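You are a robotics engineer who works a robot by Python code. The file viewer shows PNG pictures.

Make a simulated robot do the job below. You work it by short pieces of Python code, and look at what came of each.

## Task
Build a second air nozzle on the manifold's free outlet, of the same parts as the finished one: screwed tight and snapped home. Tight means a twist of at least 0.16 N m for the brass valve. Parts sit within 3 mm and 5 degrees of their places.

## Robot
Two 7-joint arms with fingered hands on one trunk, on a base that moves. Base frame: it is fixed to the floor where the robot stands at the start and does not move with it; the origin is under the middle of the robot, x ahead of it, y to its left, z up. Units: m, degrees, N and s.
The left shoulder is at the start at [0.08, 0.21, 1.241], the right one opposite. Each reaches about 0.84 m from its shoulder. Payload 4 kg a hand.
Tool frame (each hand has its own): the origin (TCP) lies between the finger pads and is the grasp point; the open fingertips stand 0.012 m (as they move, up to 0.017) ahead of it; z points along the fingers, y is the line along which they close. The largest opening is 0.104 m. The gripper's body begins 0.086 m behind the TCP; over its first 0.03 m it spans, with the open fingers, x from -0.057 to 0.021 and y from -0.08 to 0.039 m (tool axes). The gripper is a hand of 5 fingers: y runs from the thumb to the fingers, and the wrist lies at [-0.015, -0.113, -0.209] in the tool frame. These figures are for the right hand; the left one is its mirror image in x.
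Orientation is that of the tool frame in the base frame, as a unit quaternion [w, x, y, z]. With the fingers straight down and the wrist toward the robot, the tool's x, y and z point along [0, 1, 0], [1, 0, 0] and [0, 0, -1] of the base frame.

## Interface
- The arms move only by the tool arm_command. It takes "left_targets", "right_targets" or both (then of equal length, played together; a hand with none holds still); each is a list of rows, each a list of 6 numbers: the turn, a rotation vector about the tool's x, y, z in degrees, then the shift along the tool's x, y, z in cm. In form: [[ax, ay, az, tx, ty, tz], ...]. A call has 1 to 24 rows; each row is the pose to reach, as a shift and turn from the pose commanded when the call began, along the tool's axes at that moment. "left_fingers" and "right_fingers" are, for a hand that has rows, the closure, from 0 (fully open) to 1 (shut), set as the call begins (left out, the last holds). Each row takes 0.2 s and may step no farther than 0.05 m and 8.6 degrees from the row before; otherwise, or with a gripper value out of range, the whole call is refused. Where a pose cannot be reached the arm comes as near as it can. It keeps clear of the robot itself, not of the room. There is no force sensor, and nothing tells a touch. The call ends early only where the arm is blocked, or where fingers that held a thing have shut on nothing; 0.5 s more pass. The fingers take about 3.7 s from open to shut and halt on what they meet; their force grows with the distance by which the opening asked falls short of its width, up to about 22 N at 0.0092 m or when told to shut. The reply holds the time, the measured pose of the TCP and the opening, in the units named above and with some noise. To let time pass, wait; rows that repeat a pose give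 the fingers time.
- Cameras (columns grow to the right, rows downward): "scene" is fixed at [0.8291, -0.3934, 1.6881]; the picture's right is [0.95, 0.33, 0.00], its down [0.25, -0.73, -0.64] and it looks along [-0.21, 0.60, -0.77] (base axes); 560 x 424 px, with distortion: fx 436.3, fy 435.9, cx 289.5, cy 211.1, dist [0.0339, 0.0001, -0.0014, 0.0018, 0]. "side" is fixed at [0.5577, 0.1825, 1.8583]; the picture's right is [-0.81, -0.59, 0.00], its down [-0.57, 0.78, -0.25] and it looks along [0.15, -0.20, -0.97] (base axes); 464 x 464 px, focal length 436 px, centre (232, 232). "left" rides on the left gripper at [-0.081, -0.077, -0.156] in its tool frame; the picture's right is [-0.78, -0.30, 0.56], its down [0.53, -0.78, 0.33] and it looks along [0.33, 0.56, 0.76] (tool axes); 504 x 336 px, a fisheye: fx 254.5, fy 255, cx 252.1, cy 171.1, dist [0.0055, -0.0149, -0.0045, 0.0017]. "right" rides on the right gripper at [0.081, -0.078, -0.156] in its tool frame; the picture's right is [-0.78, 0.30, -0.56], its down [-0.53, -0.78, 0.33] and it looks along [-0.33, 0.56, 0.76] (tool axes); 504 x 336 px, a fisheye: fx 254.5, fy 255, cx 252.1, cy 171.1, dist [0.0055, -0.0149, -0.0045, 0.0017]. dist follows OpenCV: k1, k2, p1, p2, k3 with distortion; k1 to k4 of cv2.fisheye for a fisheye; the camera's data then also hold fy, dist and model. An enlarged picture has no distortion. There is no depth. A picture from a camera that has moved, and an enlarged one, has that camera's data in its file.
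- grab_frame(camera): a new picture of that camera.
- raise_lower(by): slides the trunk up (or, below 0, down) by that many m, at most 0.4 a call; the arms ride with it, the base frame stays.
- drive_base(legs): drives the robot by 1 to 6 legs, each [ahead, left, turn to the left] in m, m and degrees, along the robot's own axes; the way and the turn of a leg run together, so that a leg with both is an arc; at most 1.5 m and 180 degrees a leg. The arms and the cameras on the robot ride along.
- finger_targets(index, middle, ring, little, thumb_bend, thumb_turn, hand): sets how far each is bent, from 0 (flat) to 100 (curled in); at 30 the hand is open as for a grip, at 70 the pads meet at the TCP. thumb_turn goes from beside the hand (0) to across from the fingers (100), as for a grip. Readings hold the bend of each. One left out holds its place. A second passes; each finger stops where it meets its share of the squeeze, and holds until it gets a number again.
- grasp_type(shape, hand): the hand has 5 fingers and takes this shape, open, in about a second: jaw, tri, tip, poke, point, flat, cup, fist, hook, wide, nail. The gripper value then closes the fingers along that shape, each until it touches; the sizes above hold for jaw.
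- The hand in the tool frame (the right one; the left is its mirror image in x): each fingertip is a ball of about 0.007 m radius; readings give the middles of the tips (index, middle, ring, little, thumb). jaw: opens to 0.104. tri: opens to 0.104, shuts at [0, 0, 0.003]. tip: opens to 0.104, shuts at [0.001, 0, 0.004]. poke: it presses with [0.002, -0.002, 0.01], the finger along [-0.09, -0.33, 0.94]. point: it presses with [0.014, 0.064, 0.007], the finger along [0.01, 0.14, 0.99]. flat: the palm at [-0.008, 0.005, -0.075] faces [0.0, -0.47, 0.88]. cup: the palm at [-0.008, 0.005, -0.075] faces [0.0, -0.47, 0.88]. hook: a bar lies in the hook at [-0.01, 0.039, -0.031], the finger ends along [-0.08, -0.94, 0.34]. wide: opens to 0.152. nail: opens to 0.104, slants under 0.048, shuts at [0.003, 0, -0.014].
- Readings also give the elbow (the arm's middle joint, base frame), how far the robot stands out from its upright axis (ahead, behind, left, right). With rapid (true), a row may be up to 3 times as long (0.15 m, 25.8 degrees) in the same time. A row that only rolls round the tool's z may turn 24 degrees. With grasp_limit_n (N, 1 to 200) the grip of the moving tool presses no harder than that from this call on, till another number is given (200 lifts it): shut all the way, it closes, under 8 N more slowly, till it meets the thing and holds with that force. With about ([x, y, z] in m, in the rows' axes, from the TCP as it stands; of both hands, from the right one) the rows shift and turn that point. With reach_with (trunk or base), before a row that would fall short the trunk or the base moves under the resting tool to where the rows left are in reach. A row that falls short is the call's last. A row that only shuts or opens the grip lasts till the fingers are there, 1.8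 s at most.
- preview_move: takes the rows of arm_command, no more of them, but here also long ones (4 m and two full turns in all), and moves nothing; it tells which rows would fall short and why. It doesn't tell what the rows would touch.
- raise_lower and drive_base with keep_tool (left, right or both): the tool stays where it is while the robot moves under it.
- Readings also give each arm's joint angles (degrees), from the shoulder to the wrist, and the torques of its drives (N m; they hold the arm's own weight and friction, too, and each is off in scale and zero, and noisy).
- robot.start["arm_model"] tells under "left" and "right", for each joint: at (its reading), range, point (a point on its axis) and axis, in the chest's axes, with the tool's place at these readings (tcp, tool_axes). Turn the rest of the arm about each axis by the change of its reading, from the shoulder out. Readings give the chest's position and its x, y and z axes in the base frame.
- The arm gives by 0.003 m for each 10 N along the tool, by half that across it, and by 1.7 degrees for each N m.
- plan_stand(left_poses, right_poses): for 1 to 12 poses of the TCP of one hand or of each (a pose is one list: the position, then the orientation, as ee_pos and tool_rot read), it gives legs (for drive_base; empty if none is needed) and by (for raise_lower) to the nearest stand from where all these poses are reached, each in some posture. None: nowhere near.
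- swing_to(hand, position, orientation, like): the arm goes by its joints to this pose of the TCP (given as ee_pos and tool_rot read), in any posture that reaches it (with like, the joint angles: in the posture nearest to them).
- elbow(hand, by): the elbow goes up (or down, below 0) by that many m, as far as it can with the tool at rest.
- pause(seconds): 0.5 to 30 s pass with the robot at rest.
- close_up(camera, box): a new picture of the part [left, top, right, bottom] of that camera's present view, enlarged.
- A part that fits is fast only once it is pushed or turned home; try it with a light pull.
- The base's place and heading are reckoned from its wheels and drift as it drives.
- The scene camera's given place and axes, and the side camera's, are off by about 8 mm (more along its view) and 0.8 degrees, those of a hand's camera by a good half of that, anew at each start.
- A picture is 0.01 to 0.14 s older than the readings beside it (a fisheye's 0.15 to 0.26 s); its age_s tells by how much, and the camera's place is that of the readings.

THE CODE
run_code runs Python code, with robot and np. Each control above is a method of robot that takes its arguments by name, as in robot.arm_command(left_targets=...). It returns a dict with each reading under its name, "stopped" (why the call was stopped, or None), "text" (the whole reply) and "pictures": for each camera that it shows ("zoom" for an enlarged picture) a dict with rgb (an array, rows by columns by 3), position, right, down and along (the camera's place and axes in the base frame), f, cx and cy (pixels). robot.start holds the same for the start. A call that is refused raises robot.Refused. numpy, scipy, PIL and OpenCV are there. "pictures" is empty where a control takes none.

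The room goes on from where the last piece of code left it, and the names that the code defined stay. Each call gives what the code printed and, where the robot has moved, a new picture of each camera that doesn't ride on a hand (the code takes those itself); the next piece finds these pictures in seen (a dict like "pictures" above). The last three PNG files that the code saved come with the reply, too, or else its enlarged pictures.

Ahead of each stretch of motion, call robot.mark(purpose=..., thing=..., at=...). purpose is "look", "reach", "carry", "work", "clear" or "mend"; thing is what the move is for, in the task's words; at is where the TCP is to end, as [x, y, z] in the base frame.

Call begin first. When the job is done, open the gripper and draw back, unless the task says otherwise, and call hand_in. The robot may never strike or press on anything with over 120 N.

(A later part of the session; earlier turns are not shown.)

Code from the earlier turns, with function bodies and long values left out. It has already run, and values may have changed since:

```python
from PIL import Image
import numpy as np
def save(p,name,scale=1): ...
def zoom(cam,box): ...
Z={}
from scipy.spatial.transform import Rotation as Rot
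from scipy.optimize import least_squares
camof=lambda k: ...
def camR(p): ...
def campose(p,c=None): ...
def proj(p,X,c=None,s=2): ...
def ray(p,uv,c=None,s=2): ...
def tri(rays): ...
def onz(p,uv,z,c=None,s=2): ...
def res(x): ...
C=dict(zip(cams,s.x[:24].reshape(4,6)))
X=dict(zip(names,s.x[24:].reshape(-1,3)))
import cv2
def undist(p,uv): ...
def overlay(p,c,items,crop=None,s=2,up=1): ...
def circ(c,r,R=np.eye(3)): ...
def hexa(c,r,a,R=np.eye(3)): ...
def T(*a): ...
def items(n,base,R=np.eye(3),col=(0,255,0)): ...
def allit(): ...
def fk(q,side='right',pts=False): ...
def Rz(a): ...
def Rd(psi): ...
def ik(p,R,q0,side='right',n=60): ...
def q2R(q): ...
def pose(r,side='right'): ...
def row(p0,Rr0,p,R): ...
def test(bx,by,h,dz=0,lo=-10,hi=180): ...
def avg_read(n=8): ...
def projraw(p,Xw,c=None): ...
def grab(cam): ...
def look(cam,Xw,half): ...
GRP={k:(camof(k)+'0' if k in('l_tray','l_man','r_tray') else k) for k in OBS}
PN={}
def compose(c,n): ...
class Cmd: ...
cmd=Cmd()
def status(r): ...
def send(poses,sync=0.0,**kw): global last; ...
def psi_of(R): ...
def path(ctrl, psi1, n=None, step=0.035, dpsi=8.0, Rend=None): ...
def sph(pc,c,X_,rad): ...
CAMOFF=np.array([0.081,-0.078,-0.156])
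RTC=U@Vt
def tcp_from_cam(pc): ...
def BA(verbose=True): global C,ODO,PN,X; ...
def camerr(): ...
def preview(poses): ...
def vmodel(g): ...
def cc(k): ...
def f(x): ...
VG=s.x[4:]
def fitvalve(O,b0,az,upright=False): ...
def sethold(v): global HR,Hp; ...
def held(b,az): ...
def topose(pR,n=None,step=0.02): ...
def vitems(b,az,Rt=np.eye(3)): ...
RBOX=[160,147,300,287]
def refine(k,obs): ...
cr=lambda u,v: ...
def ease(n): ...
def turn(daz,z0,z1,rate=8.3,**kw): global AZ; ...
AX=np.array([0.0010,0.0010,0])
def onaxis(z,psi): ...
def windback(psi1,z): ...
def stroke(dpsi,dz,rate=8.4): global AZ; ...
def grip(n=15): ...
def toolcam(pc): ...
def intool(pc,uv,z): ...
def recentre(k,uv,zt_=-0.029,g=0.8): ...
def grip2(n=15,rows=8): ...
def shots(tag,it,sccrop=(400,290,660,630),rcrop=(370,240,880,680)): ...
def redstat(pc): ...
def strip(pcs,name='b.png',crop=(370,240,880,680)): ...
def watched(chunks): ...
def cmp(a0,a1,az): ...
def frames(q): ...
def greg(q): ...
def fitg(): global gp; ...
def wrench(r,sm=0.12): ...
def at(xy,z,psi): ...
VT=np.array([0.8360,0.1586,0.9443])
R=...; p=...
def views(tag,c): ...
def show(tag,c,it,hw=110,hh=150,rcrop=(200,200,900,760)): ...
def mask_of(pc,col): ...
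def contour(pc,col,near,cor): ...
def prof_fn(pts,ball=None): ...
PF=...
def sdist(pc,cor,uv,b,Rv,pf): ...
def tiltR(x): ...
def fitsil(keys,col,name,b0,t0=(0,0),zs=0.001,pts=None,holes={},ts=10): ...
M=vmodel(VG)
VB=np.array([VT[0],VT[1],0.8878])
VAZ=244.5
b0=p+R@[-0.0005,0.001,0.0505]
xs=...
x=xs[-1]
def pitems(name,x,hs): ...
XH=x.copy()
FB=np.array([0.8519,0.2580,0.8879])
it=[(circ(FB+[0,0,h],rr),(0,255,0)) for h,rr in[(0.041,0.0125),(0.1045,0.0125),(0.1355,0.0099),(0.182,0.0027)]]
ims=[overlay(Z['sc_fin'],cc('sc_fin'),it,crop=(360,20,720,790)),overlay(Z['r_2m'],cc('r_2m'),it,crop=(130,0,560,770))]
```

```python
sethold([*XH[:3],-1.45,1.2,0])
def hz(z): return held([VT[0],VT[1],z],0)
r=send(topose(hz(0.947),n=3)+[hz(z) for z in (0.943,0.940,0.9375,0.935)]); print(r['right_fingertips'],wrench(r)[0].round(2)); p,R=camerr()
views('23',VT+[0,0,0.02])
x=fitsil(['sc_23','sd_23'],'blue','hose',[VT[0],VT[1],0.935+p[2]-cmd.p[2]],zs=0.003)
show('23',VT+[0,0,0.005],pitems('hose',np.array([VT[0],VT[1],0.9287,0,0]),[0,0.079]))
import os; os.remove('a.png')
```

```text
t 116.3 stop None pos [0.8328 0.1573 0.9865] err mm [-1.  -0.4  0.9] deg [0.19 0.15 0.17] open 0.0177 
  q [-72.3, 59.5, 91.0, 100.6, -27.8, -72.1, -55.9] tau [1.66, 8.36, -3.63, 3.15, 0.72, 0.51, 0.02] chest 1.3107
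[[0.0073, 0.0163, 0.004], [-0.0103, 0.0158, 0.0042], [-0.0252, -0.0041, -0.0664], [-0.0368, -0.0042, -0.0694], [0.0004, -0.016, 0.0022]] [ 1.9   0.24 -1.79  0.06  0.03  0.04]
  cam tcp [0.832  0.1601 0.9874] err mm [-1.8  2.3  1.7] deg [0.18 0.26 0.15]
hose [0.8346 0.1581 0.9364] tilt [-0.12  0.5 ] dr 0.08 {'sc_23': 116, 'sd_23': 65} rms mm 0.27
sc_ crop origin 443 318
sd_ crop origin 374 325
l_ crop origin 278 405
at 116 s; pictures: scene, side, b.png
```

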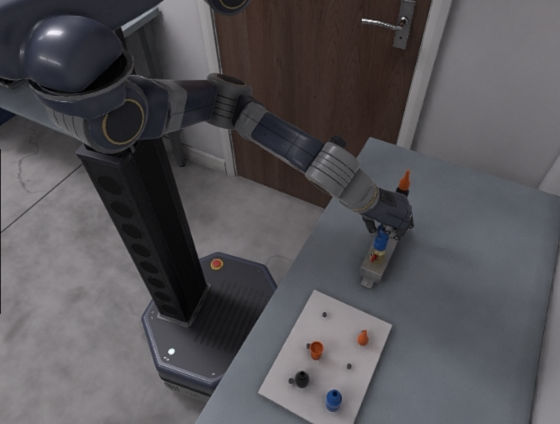

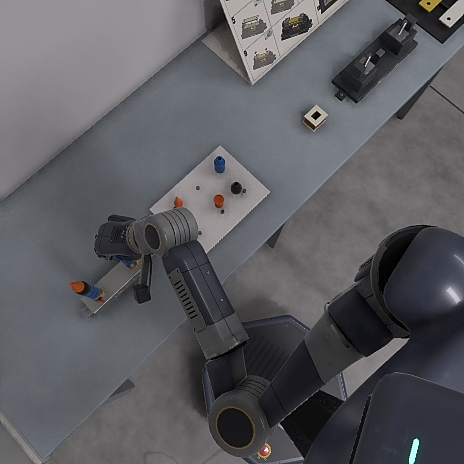

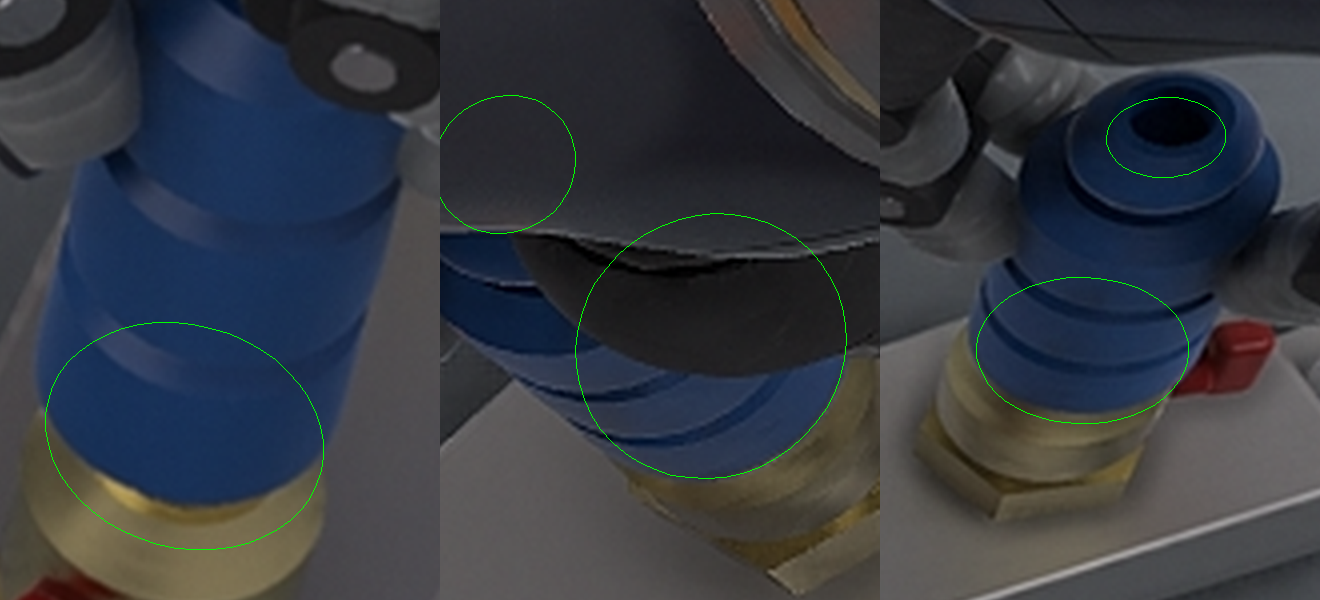

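```python
cmd.p=cmd.p+[-0.001,-0.0002,0.0005]
robot.mark(purpose='work',thing='blue three-link hose',at=[float(a) for a in hz(0.9287)[0]])
r=send([hz(z) for z in (0.9345,0.932,0.9295,0.927,0.925)]); print(r['right_fingertips'],wrench(r)[0].round(2)); p,R=camerr()
views('24',VT+[0,0,0.02])
x=fitsil(['sc_24','sd_24'],'blue','hose',[VT[0],VT[1],0.925+p[2]-cmd.p[2]],zs=0.003)
show('24',VT+[0,0,0.005],pitems('hose',np.array([VT[0],VT[1],0.9287,0,0]),[0,0.079])); os.remove('a.png')
```

```text
t 117.6 stop None pos [0.8351 0.1576 0.9793] err mm [ 1.3 -0.1  3.7] deg [0.29 0.09 0.17] open 0.0177 
  q [-72.1, 58.5, 91.5, 99.4, -26.6, -70.9, -55.8] tau [0.86, 6.71, -1.74, 2.42, 0.09, 0.52, -0.01] chest 1.3118
[[0.0073, 0.0163, 0.004], [-0.0103, 0.0158, 0.0042], [-0.0252, -0.0041, -0.0664], [-0.0368, -0.0042, -0.0694], [0.0004, -0.016, 0.0022]] [ 2.45  0.55 -7.87 -0.04 -0.06 -0.09]
  cam tcp [0.8335 0.1609 0.9785] err mm [-0.3  3.1  2.8] deg [0.28 0.12 0.17]
hose [0.8358 0.1585 0.9286] tilt [-0.25  0.62] dr 0.11 {'sc_24': 113, 'sd_24': 61} rms mm 0.25
sc_ crop origin 443 318
sd_ crop origin 374 325
l_ crop origin 270 403
at 118 s; pictures: scene, side, b.png
```

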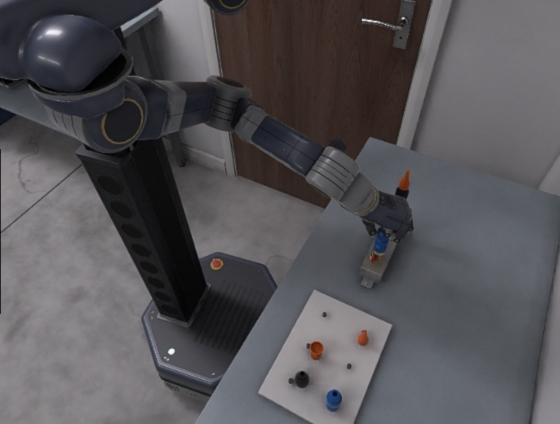

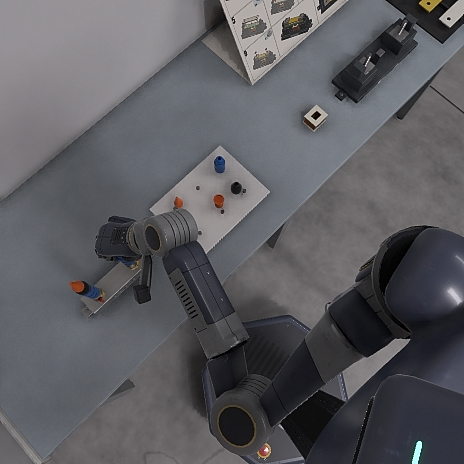

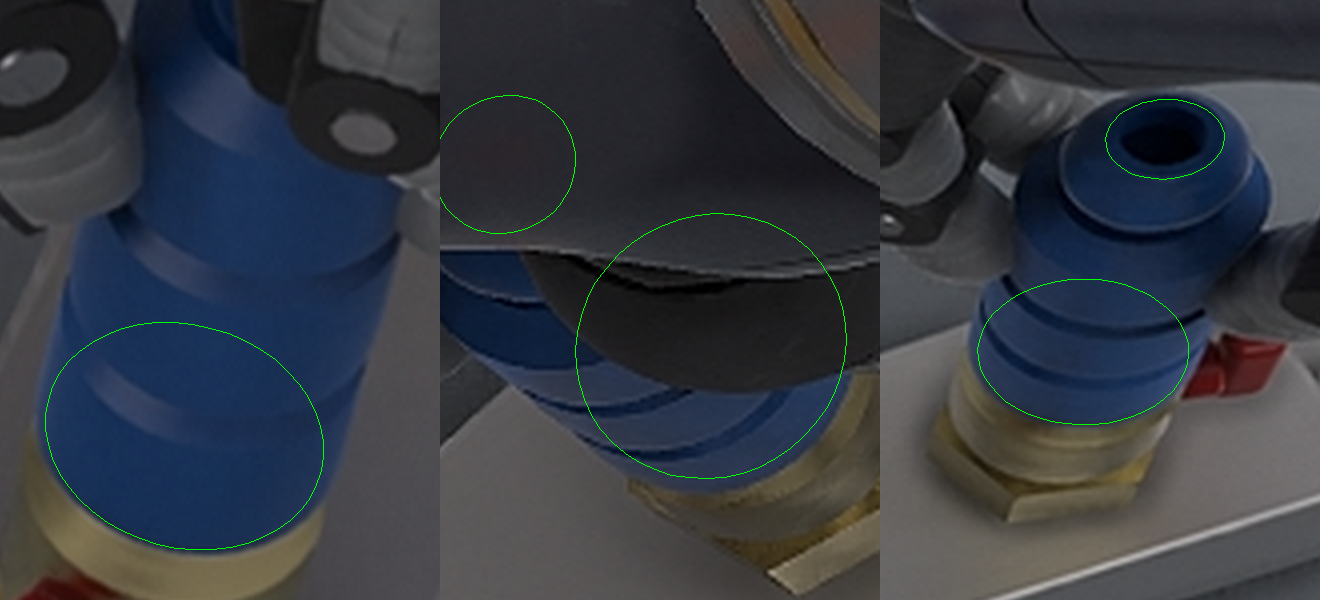

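```python
def hosez(tag,z0):
    Z['sc_'+tag]=look('scene',VT+[0,0,0.02],47); Z['sd_'+tag]=look('side',VT+[0,0,0.02],39)
    return fitsil(['sc_'+tag,'sd_'+tag],'blue','hose',[VT[0],VT[1],z0],zs=0.003)
r=send([hz(z) for z in (0.923,0.9213)]); print(wrench(r)[0].round(2)); hosez('25',0.9285)
r=send([hz(z) for z in (0.925,0.9285,0.930,0.931)]); print(wrench(r)[0].round(2)); hosez('26',0.9295); p,R=camerr()
```

```text
t 118.5 stop None pos [0.8345 0.1586 0.9776] err mm [0.7 0.9 5.7] deg [ 0.33 -0.07  0.01] open 0.0177 
  q [-72.2, 58.3, 91.6, 99.2, -26.4, -70.5, -55.6] tau [0.92, 6.01, -0.3, 0.37, -0.57, -0.33, -0.1] chest 1.3122
[  1.46   1.5  -13.58  -0.04   0.06   0.04]
hose [0.8358 0.1585 0.9286] tilt [-0.37  0.41] dr 0.13 {'sc_25': 114, 'sd_25': 63} rms mm 0.27
t 119.4 stop None pos [0.8346 0.1574 0.9787] err mm [ 0.8 -0.3 -2.9] deg [0.06 0.37 0.17] open 0.0173 
  q [-72.2, 58.5, 91.2, 99.8, -26.9, -71.4, -55.6] tau [1.48, 9.75, -4.69, 5.31, 0.53, 0.47, -0.06] chest 1.311
[-2.24 -2.05  5.44 -0.03  0.01  0.08]
hose [0.8357 0.1586 0.9284] tilt [-0.11  0.45] dr 0.1 {'sc_26': 113, 'sd_26': 67} rms mm 0.28
  cam tcp [0.8349 0.1605 0.9789] err mm [ 1.1  2.8 -2.7] deg [0.1  0.36 0.12]
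at 119 s; pictures: scene, side, 296_zoom.png, 299_zoom.png, 301_zoom.png
```

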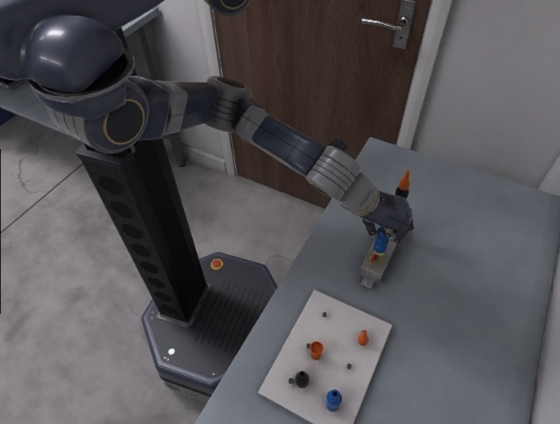

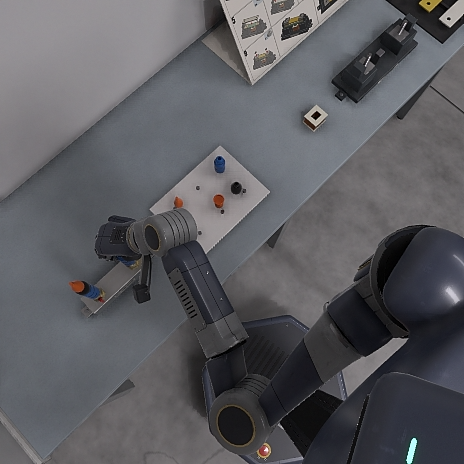

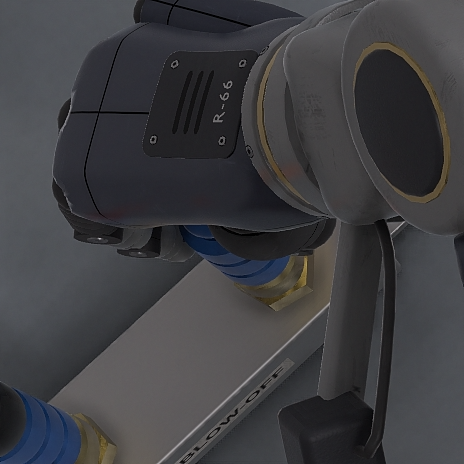

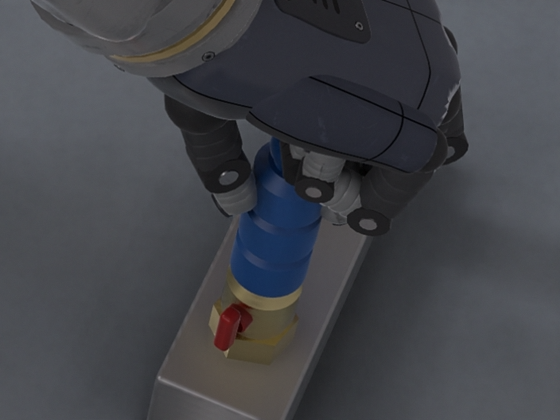

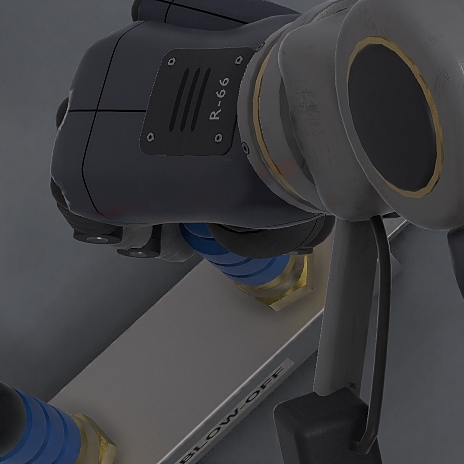

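```python
print({n:X[n] for n in('red','pr','flare','short','tip','pt')})
PS=-63
tgt=at(X['red'],0.8745,PS)
p1=hz(0.9285)[0]
keep=cmd.p.copy(); cmd.p=p1
ps=path([p1+[0,0,0.03],p1+[0,0,0.07],p1+[-0.02,-0.1,0.06],tgt+[0,0,0.12],tgt+[0,0,0.06],tgt+[0,0,0.04]],PS,step=0.03)
cmd.p=keep
if preview(ps+[(tgt,Rd(PS))]):
    robot.mark(purpose='clear',thing='blue three-link hose',at=[float(p1[0]),float(p1[1]),1.04])
    r=send([hz(0.9285)]*3,right_fingers=0.56)
    if r['right_opening']>0.04:
        robot.mark(purpose='reach',thing='black reducer',at=[float(a) for a in tgt])
        r=send(ps); p,R=camerr()
        Z['r_30']=zoom('right',[120,130,320,330])
        overlay(Z['r_30'],C['right'],items('red',[*X['red'][:2],0.858])+[(X[n],(255,0,0)) for n in('pr','flare','pf','short')]).save('a.png')
```

```text
{'red': array([ 0.756 , -0.1322,  0.8983]), 'pr': array([ 0.7365, -0.1395,  0.8658]), 'flare': array([ 0.7672, -0.077 ,  0.8949]), 'short': array([ 0.8207, -0.1534,  0.9167]), 'tip': array([ 0.8464, -0.0205,  0.9054]), 'pt': array([ 0.8446, -0.0048,  0.8659])}
every row is in reach
t 120.6 stop None pos [0.8338 0.1579 0.9782] err mm [ 0.   0.2 -0.9] deg [0.19 0.15 0.17] open 0.0439 
  q [-72.2, 58.4, 91.2, 99.8, -26.7, -71.3, -55.6] tau [0.9, 8.57, -3.34, 3.61, 0.6, 0.48, 0.04] chest 1.3111
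t 124.5 stop None pos [ 0.7571 -0.1327  0.9147] err mm [ 2.4 -1.   0.2] deg [ 0.03 -0.11  0.07] open 0.0451 
  q [-56.7, 61.2, 112.4, 105.2, -60.1, -41.8, 7.8] tau [0.71, 6.48, -3.12, 4.4, -0.13, 0.84, 0.01] chest 1.3099
  cam tcp [ 0.7582 -0.1306  0.9149] err mm [3.5 1.1 0.4] deg [ 0.15 -0.33  0.02]
at 124 s; pictures: scene, side, a.png
```

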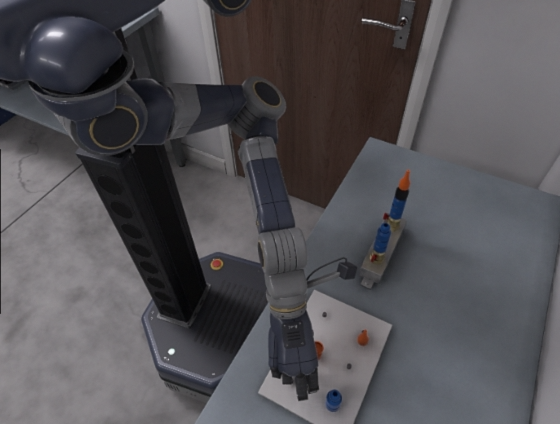

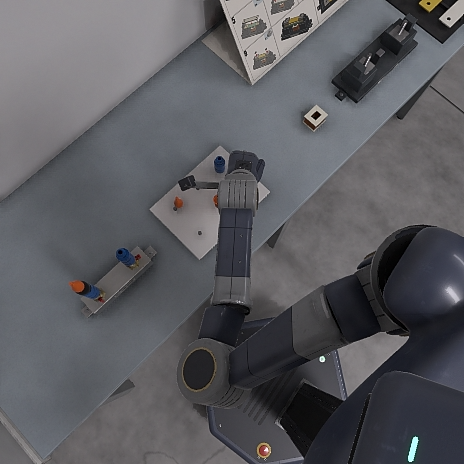

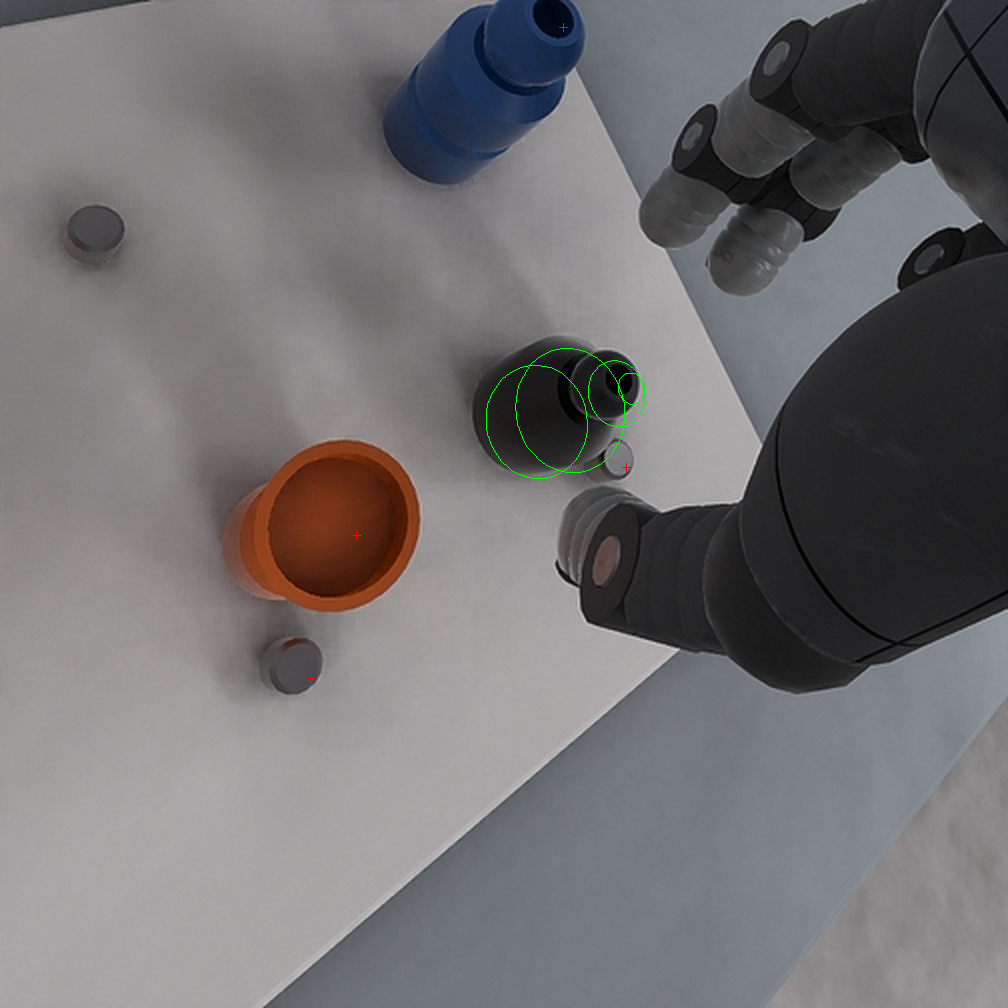

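```python
def true_tcp(k):
    R,t=campose(Z[k],PN[k]); Rt=R@RTC.T; return t-Rt@CAMOFF,Rt
refine('r_30',dict(red=(619,381),pr=(619,459),flare=(338,525),pf=(296,666),short=(552,14)))
pt_,Rt_=true_tcp('r_30'); print(pt_,(pt_-cmd.p)*1000)
it=intool(Z['r_30'],(619,381),pt_[2]-X['red'][2]); print(it)
cmd.p=np.array([*(X['red']-Rt_@it)[:2],(pt_[2]+cmd.p[2])/2]); print(cmd.p)
r=send(path([tgt],PS,n=5)); print(r['right_fingertips'],wrench(r)[0].round(2)); p,R=camerr()
Z['r_31']=zoom('right',RBOX)
overlay(toolcam(Z['r_31']),C['right'],[(circ(AX+[0,0,0.8745-X['red'][2]],0.003),(0,255,0)),(circ(AX+[0,0,0.0155],0.0125),(0,255,0))]).save('a.png')
```

```text
r_30 [2.3 2.  1.4] [-0.06 -0.04 -0.1 ] [ 0.3 -1.6 -1.9 -0.2  1.4 -0.5  0.1  1.8 -0.2  0.7]
[ 0.7551 -0.1318  0.9143] [ 0.414  -0.1019 -0.1533]
[0.0005 0.0003 0.016 ]
[ 0.7554 -0.1322  0.9144]
t 125.7 stop None pos [ 0.7548 -0.1323  0.8741] err mm [ 0.1 -0.6 -0.4] deg [ 0.14 -0.08  0.18] open 0.0451 
  q [-56.6, 57.4, 116.9, 99.7, -57.5, -36.7, 9.8] tau [1.37, 6.6, -3.27, 4.49, -0.08, 0.84, 0.01] chest 1.3114
[[0.0088, 0.0308, 0.0039], [-0.0085, 0.0296, 0.0037], [-0.0252, -0.0067, -0.0545], [-0.037, -0.0082, -0.0619], [-0.0004, -0.031, 0.0027]] [ 0.62 -0.87 -0.86  0.03 -0.02  0.04]
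  cam tcp [ 0.7534 -0.1311  0.8734] err mm [-1.2  0.6 -1.1] deg [ 0.16 -0.13  0.01]
at 126 s; pictures: scene, side, a.png
```

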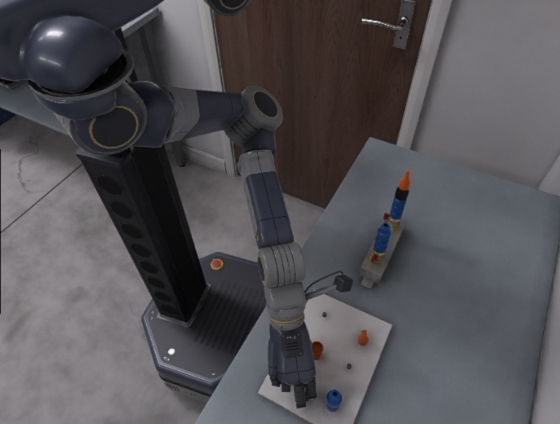

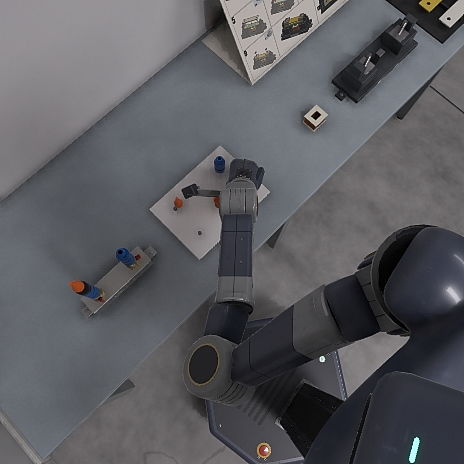

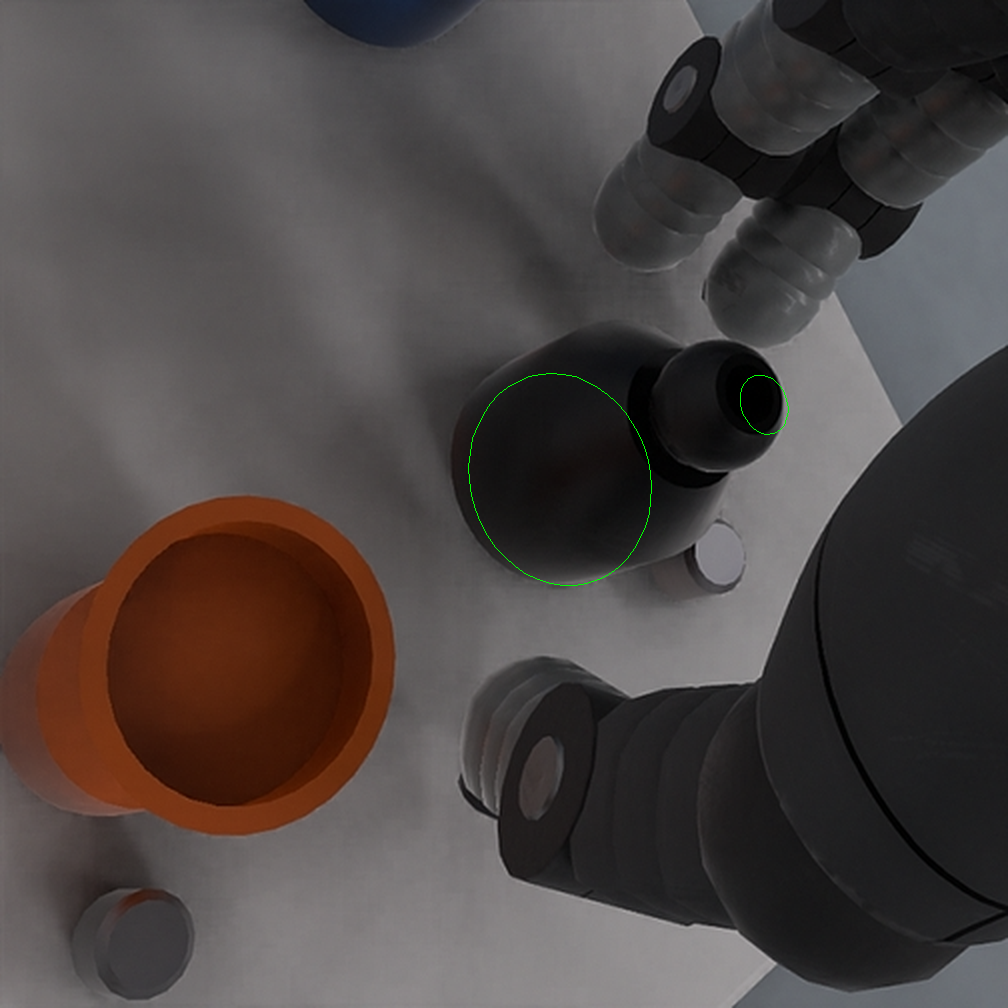

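```python
refine('r_31',dict(red=(750,397),pr=(718,555),flare=(238,665),pf=(142,939))); pt_,Rt_=true_tcp('r_31'); print(pt_)
it=intool(Z['r_31'],(750,397),pt_[2]-X['red'][2]); print(it)
d=(it-[0.0005,0.001,0])*[1,1,0]
r=send([(cmd.p+cmd.R@d*0.8,cmd.R)]*6,right_fingers=1.0,grasp_limit_n=20); print(r['right_fingertips'],wrench(r)[0].round(2)); p,R=camerr()
Z['r_32']=zoom('right',RBOX)
overlay(toolcam(Z['r_32']),C['right'],[(circ(AX+[0,0,0.8745-X['red'][2]],0.003),(0,255,0)),(circ(AX+[0,0,0.0155],0.0125),(0,255,0))],crop=(300,200,900,720)).save('a.png')
```

```text
r_31 [ 2.4 -1.3 -1.3] [-0.17 -0.26 -0.17] [-0.5 -1.7 -2.7  0.7  2.3 -2.9  0.1  4.1]
[ 0.7532 -0.1315  0.8756]
[ 0.0022  0.0015 -0.0227]
t 127.4 stop None pos [ 0.7561 -0.1317  0.8734] err mm [ 0.1 -0.2 -1.1] deg [ 0.14 -0.08  0.18] open 0.018 
  q [-56.5, 57.6, 116.8, 99.4, -58.1, -36.5, 10.3] tau [1.0, 6.58, -3.14, 4.38, -0.16, 0.79, 0.0] chest 1.3114
[[0.0092, 0.016, 0.004], [-0.0091, 0.0137, 0.0041], [-0.0247, -0.0069, -0.059], [-0.0363, -0.0084, -0.0666], [0.0016, -0.019, 0.0032]] [ 0.29 -0.46 -0.85 -0.01 -0.02  0.03]
  cam tcp [ 0.757  -0.1303  0.8736] err mm [ 1.   1.2 -0.9] deg [ 0.14 -0.22  0.19]
at 127 s; pictures: scene, side, a.png
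```

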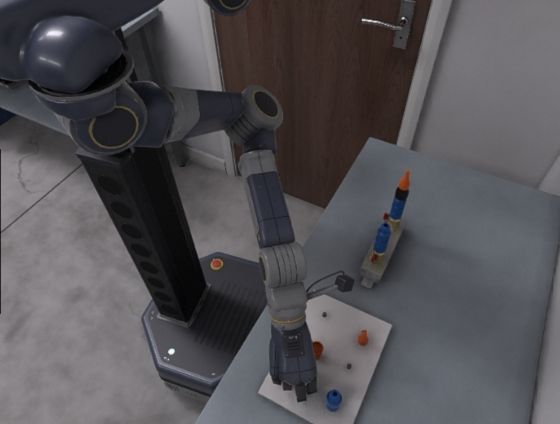

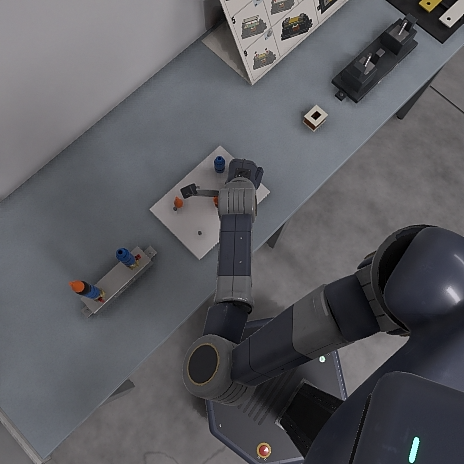

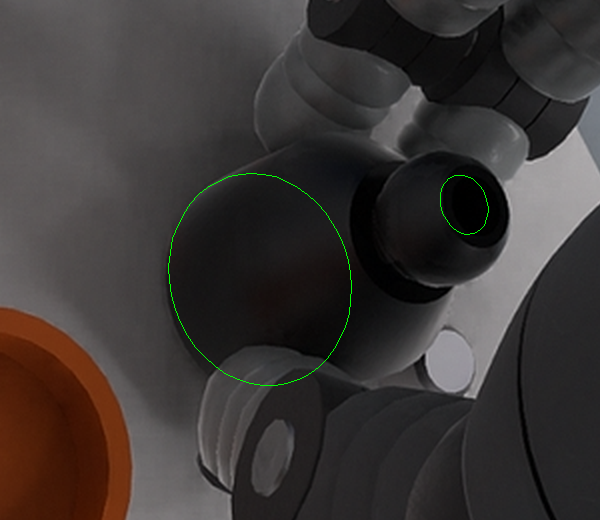

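```python
HT=np.array([0.8360,0.1586,1.0077])
tgt=np.array([HT[0],HT[1],1.037])-Rd(28)@[0.0003,0.0,0]
ps=path([cmd.p+[0,0,0.05],cmd.p+[0,0.0,0.15],tgt+[-0.03,-0.12,0.025],tgt+[0,0,0.015],tgt],28,step=0.028)
print(np.array([q[0] for q in ps]).round(3)[-9:])
if preview(ps):
    robot.mark(purpose='carry',thing='black reducer',at=[float(HT[0]),float(HT[1]),1.012])
    r=send(ps); p,R=camerr(); print(r['right_fingertips'],wrench(r)[0].round(2))
    views('33',HT+[0,0,0.0])
    show('33',HT+[0,0,0.012],items('red',p+R@[0.0003,0.0,0.0155])+[(circ(HT,0.0044),(255,0,255))],rcrop=(100,200,900,800))
```

```text
[[ 0.788 -0.022  1.048]
 [ 0.796  0.003  1.053]
 [ 0.803  0.029  1.056]
 [ 0.81   0.055  1.058]
 [ 0.817  0.081  1.058]
 [ 0.823  0.107  1.056]
 [ 0.83   0.133  1.052]
 [ 0.835  0.153  1.045]
 [ 0.836  0.158  1.037]]
every row is in reach
t 131.4 stop None pos [0.8358 0.1596 1.0379] err mm [-0.3  1.3  0.9] deg [-0.2   0.12 -0.01] open 0.0149 
  q [-68.3, 60.7, 79.2, 101.8, -32.8, -82.5, -52.6] tau [0.59, 8.78, -3.32, 2.87, 0.61, 0.52, 0.05] chest 1.3114
  cam tcp [0.8346 0.1607 1.0383] err mm [-1.6  2.4  1.3] deg [ 0.02  0.18 -0.08]
[[0.0088, 0.0153, 0.0035], [-0.0081, 0.0121, 0.0035], [-0.0251, -0.0042, -0.0656], [-0.0367, -0.0055, -0.07], [0.0003, -0.0189, 0.0027]] [ 1.11  1.04 -2.07 -0.04 -0.04 -0.06]
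sc_ crop origin 462 224
sd_ crop origin 338 301
l_ crop origin 277 381
at 131 s; pictures: scene, side, b.png, a.png
```

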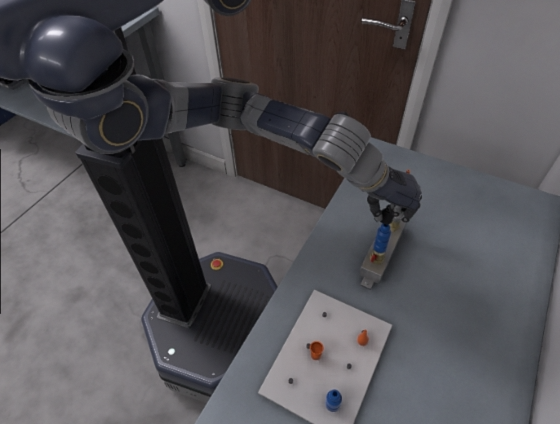

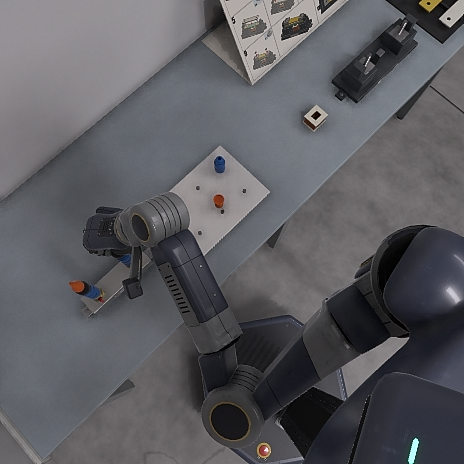

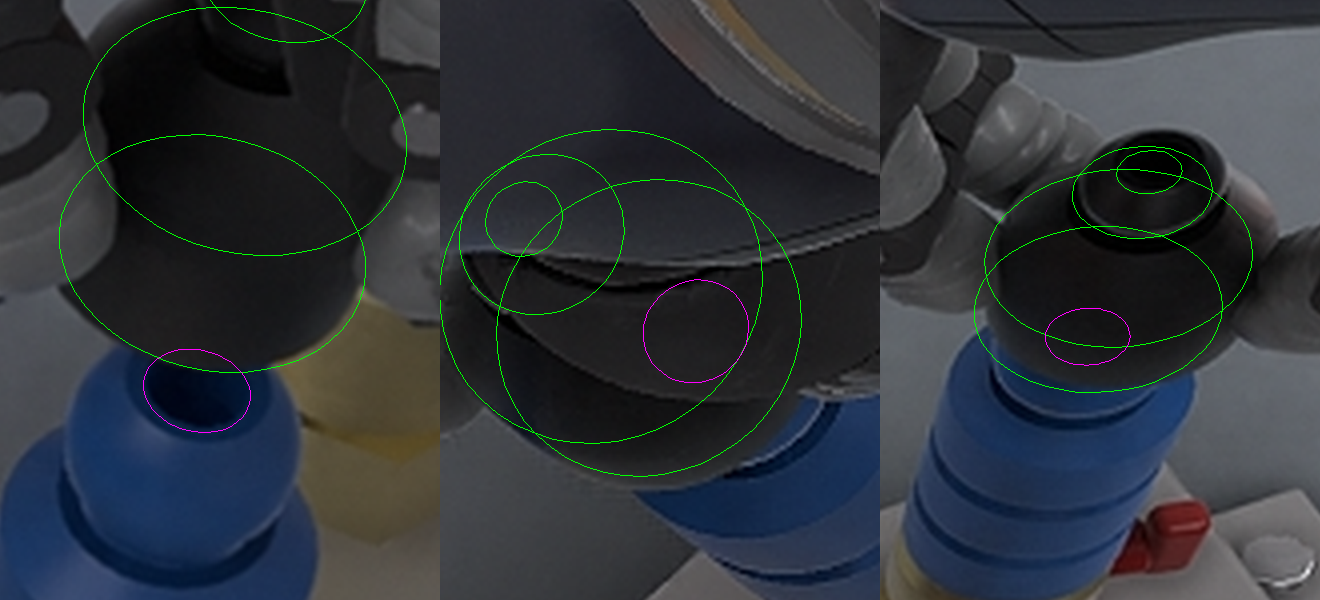

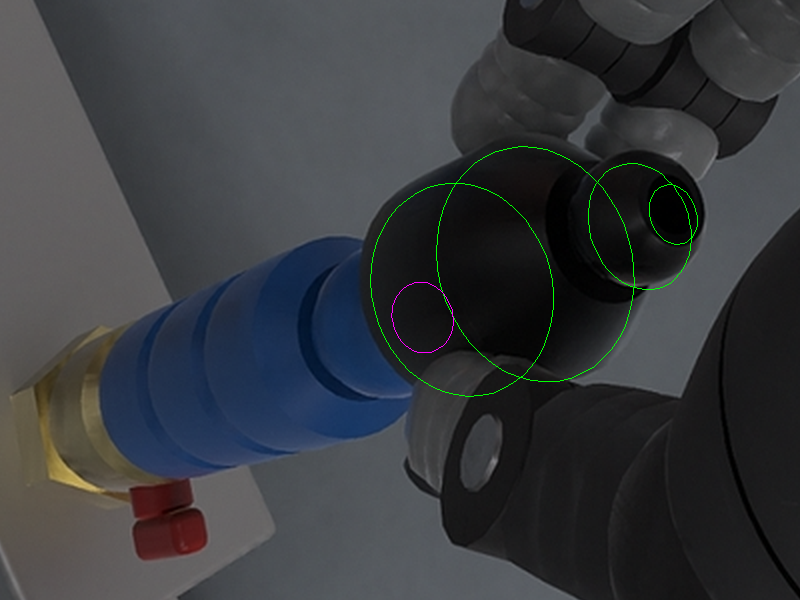

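```python
def bright(pc,g=0.55):
    d=dict(pc); d['rgb']=(255*np.clip(pc['rgb']/160.,0,1)**g).astype(np.uint8); return d
# profile from the upright reducer on the tray (r_31) and on the finished nozzle
def fitprof(sets,col,mk,g0):
    g=np.array(g0); P=[(k,contour(Z[k],col,b,cc(k)),b) for k,b in sets]; x=np.concatenate([g,np.zeros(2*len(P))])
    sd=lambda x,i,k,uv,b: sdist(Z[k],cc(k),uv,b+[x[len(g)+2*i],x[len(g)+2*i+1],0],np.eye(3),mk(x[:len(g)]))
    for gate in(0.002,0.001,0.0005):
        Q=[(k,uv[np.abs(sd(x,i,k,uv,b))<gate],b) for i,(k,uv,b) in enumerate(P)]
        s=least_squares(lambda x:np.concatenate([sd(x,i,k,uv,b)/0.0003 for i,(k,uv,b) in enumerate(Q)]+[(x[:len(g)]-g)/0.002,x[len(g):]/0.0005]),x,x_scale=1e-3,loss='soft_l1',jac='3-point'); x=s.x
    print((x*1000).round(2),[len(q[1]) for q in Q]); return x[:len(g)]
mkr=lambda g:prof_fn([(0,g[0]),(0.006,g[1]),(g[2],g[1]),(0.029,g[3])],(g[4],g[5],0.0395))
g=fitprof([('r_31',np.array([*X['red'][:2],0.8588])),('sc_fin',FB+[0,0,0.1053]),('r_2m',FB+[0,0,0.1053])],'black',mkr,[0.0125,0.0134,0.018,0.007,0.0345,0.0068]); PF['red']=mkr(g)
ims=[overlay(bright(Z['r_33']),None,[],crop=(430,290,830,620),up=2),overlay(bright(Z['sc_33']),None,[],crop=(440,150,720,480),up=2)]
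Image.fromarray(np.hstack([np.array(i) for i in ims])).save('a.png')
overlay(bright(Z['l_33']),None,[],crop=(270,420,500,700),up=3).save('b.png')
```

```text
[12.03 12.8  16.53  7.47 36.23  6.23  0.54  1.25  0.11 -0.46  0.13 -0.31] [153, 81, 94]
at 131 s; pictures: a.png, b.png
```

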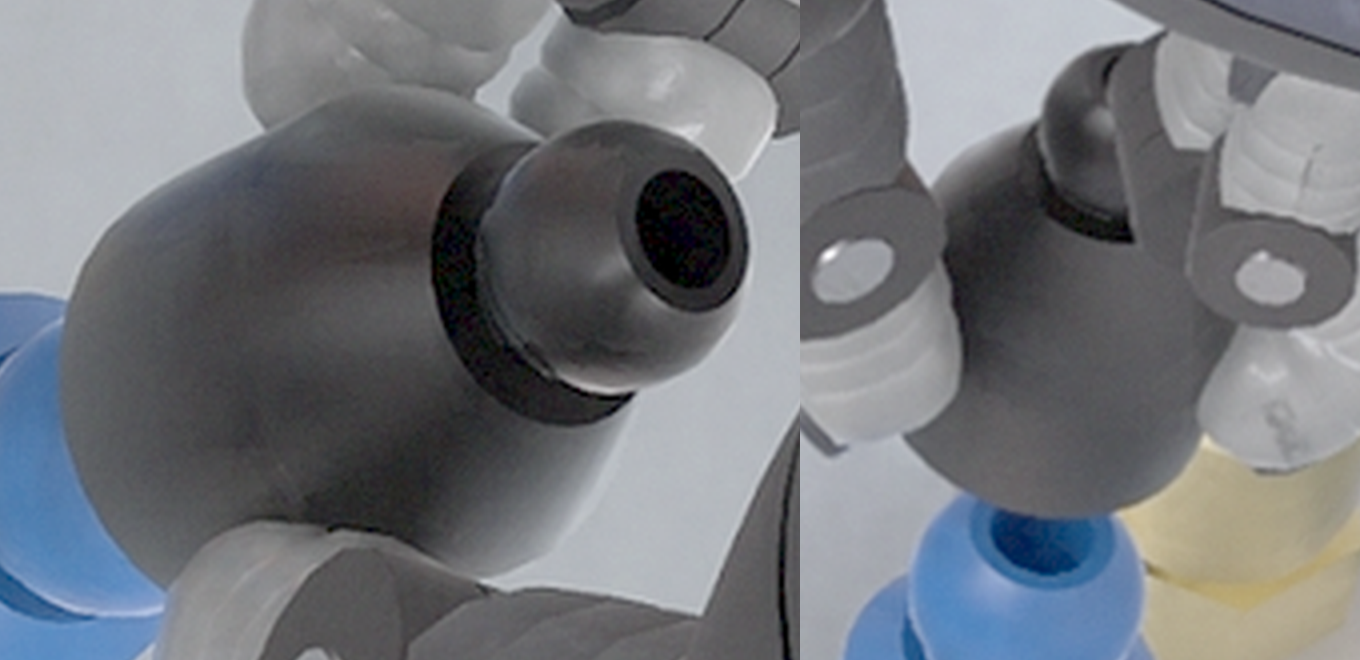

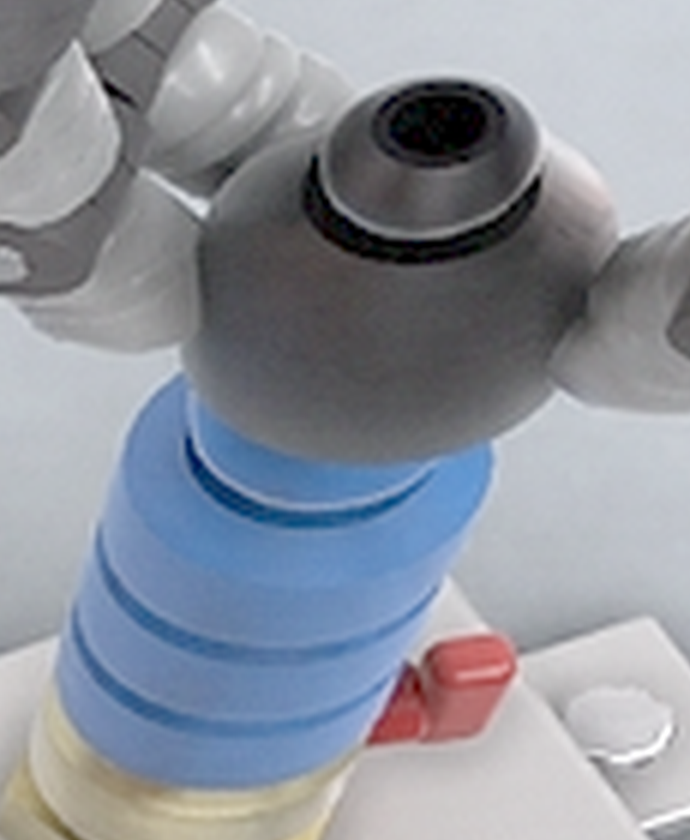

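```python
HB=np.array([0.8358,0.1586,0.9287])
print('hose top by scene',onz(Z['sc_33'],(440+243/2,150+531/2),1.0077,cc('sc_33')))
def refsil(k,col='blue',name='hose',b=HB):
    P=contour(Z[k],col,b,None); n=np.zeros(6); c0=C[camof(k)]
    for gate in(0.003,0.0012,0.0006):
        Q=P[np.abs(sdist(Z[k],c0+n,P,b,np.eye(3),PF[name])-0.0001)<gate]
        s=least_squares(lambda n:np.concatenate([(sdist(Z[k],c0+n,Q,b,np.eye(3),PF[name])-0.0001)/0.0005,n/np.array([.0013]*3+[.002]*3)]),n,x_scale=1e-3,loss='soft_l1'); n=s.x
    PN[k]=n;GRP[k]=k; print(k,(n[:3]*1000).round(1),np.degrees(n[3:]).round(2),len(Q))
refsil('r_33');refsil('l_33')
PF['red']=mkr([0.0124,0.0133,0.0175,0.0075,0.0348,0.0066])
A=np.array
pts={'r_33':A([(165,588),(100,490),(68,425),(60,360),(68,295),(100,238),(160,185),(262,135),(340,97),(400,85),(470,97),(530,130),(600,120),(680,135),(735,185),(750,250),(725,325),(680,372),(625,430),(590,510),(545,555),(495,578)])/2+[430,290],
'sc_33':(A([(905,435),(960,485),(1020,508),(1080,515),(1150,495),(1195,455),(935,185),(980,145),(1030,123),(1045,95),(1080,55),(1120,42)])-[800,0])/2+[440,150],
'l_33':A([(182,350),(200,400),(260,443),(340,463),(420,462),(500,435),(550,395),(620,225),(600,170),(560,140),(205,220),(240,165),(300,135),(440,74),(530,110),(350,105)])/3+[270,420]}
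x=fitsil(None,'black','red',p+R@[0.0003,0,0.0155],pts=pts,holes={'r_33':(430+682/2,290+229/2),'l_33':(270+438/3,420+122/3)})
show('33',HT+[0,0,0.012],pitems('red',x,[0,0.0175,0.0395])+pitems('hose',A([*HB,0,0]),[0,0.0575,0.079]),rcrop=(100,200,900,800))
```

```text
hose top by scene [0.836  0.1595 1.0077]
r_33 [-0.3  1.6  1.7] [0.07 0.15 0.02] 168
l_33 [-0.6  0.5 -0.1] [-0.05  0.04  0.01] 78
red [0.8327 0.1607 1.0233] tilt [-0.16  2.2 ] dr 0.23 {'r_33': 22, 'sc_33': 12, 'l_33': 16} rms mm 0.36
sc_ crop origin 462 224
sd_ crop origin 338 301
l_ crop origin 279 375
at 131 s; pictures: b.png, a.png
```

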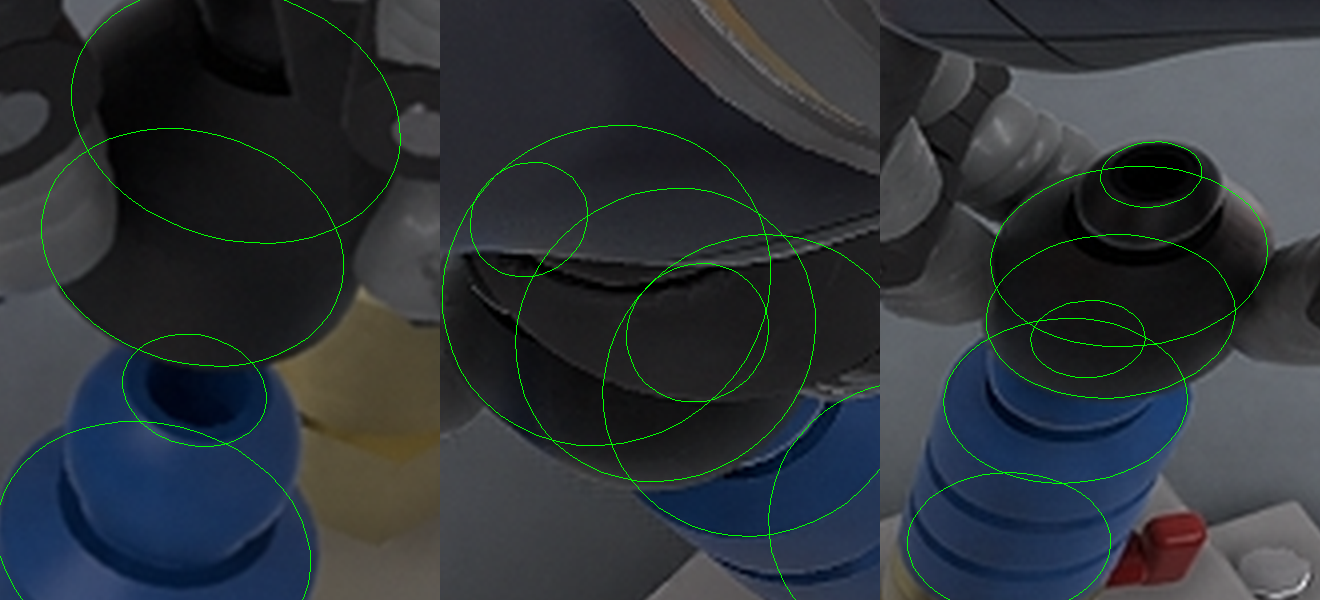

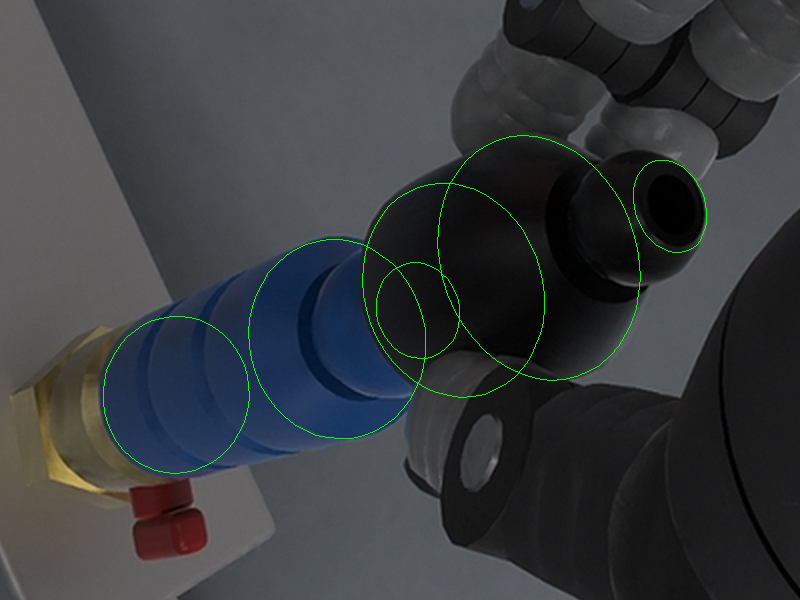

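```python
sethold([*x[:3],-0.15,2.0,0]); HT=A([0.8359,0.1588,1.0077])
def hz(z): return held([HT[0],HT[1],z],0)
r=send(topose(hz(1.011),n=3)+[hz(z) for z in (1.007,1.004,1.001)]); print(r['right_fingertips'],wrench(r)[0].round(2)); p,R=camerr()
views('34',HT); refsil('r_34');refsil('l_34')
show('34',HT,pitems('red',A([HT[0],HT[1],1.001,0,0]),[0,0.0175,0.0395]),rcrop=(200,280,880,720))
```

```text
t 133.1 stop None pos [0.8389 0.1564 1.0141] err mm [ 0.  -0.  -0.7] deg [-0.05 -0.06 -0.01] open 0.0151 
  q [-69.7, 56.9, 82.2, 101.3, -27.7, -78.2, -53.5] tau [1.22, 8.95, -3.38, 3.39, 0.62, 0.69, -0.02] chest 1.3099
[[0.0088, 0.0153, 0.0035], [-0.0081, 0.0121, 0.0035], [-0.0251, -0.0042, -0.0656], [-0.0367, -0.0055, -0.07], [0.0014, -0.0195, 0.0035]] [ 1.77  0.3  -1.38 -0.    0.    0.03]
  cam tcp [0.8387 0.1593 1.0156] err mm [-0.2  2.9  0.8] deg [-0.04  0.15  0.07]
r_34 [ 1.4  1.9 -0.3] [0.12 0.04 0.1 ] 162
l_34 [-0.6  0.5 -0.5] [-0.04  0.03  0.02] 72
sc_ crop origin 450 268
sd_ crop origin 355 317
l_ crop origin 282 385
at 133 s; pictures: scene, side, b.png, a.png
```

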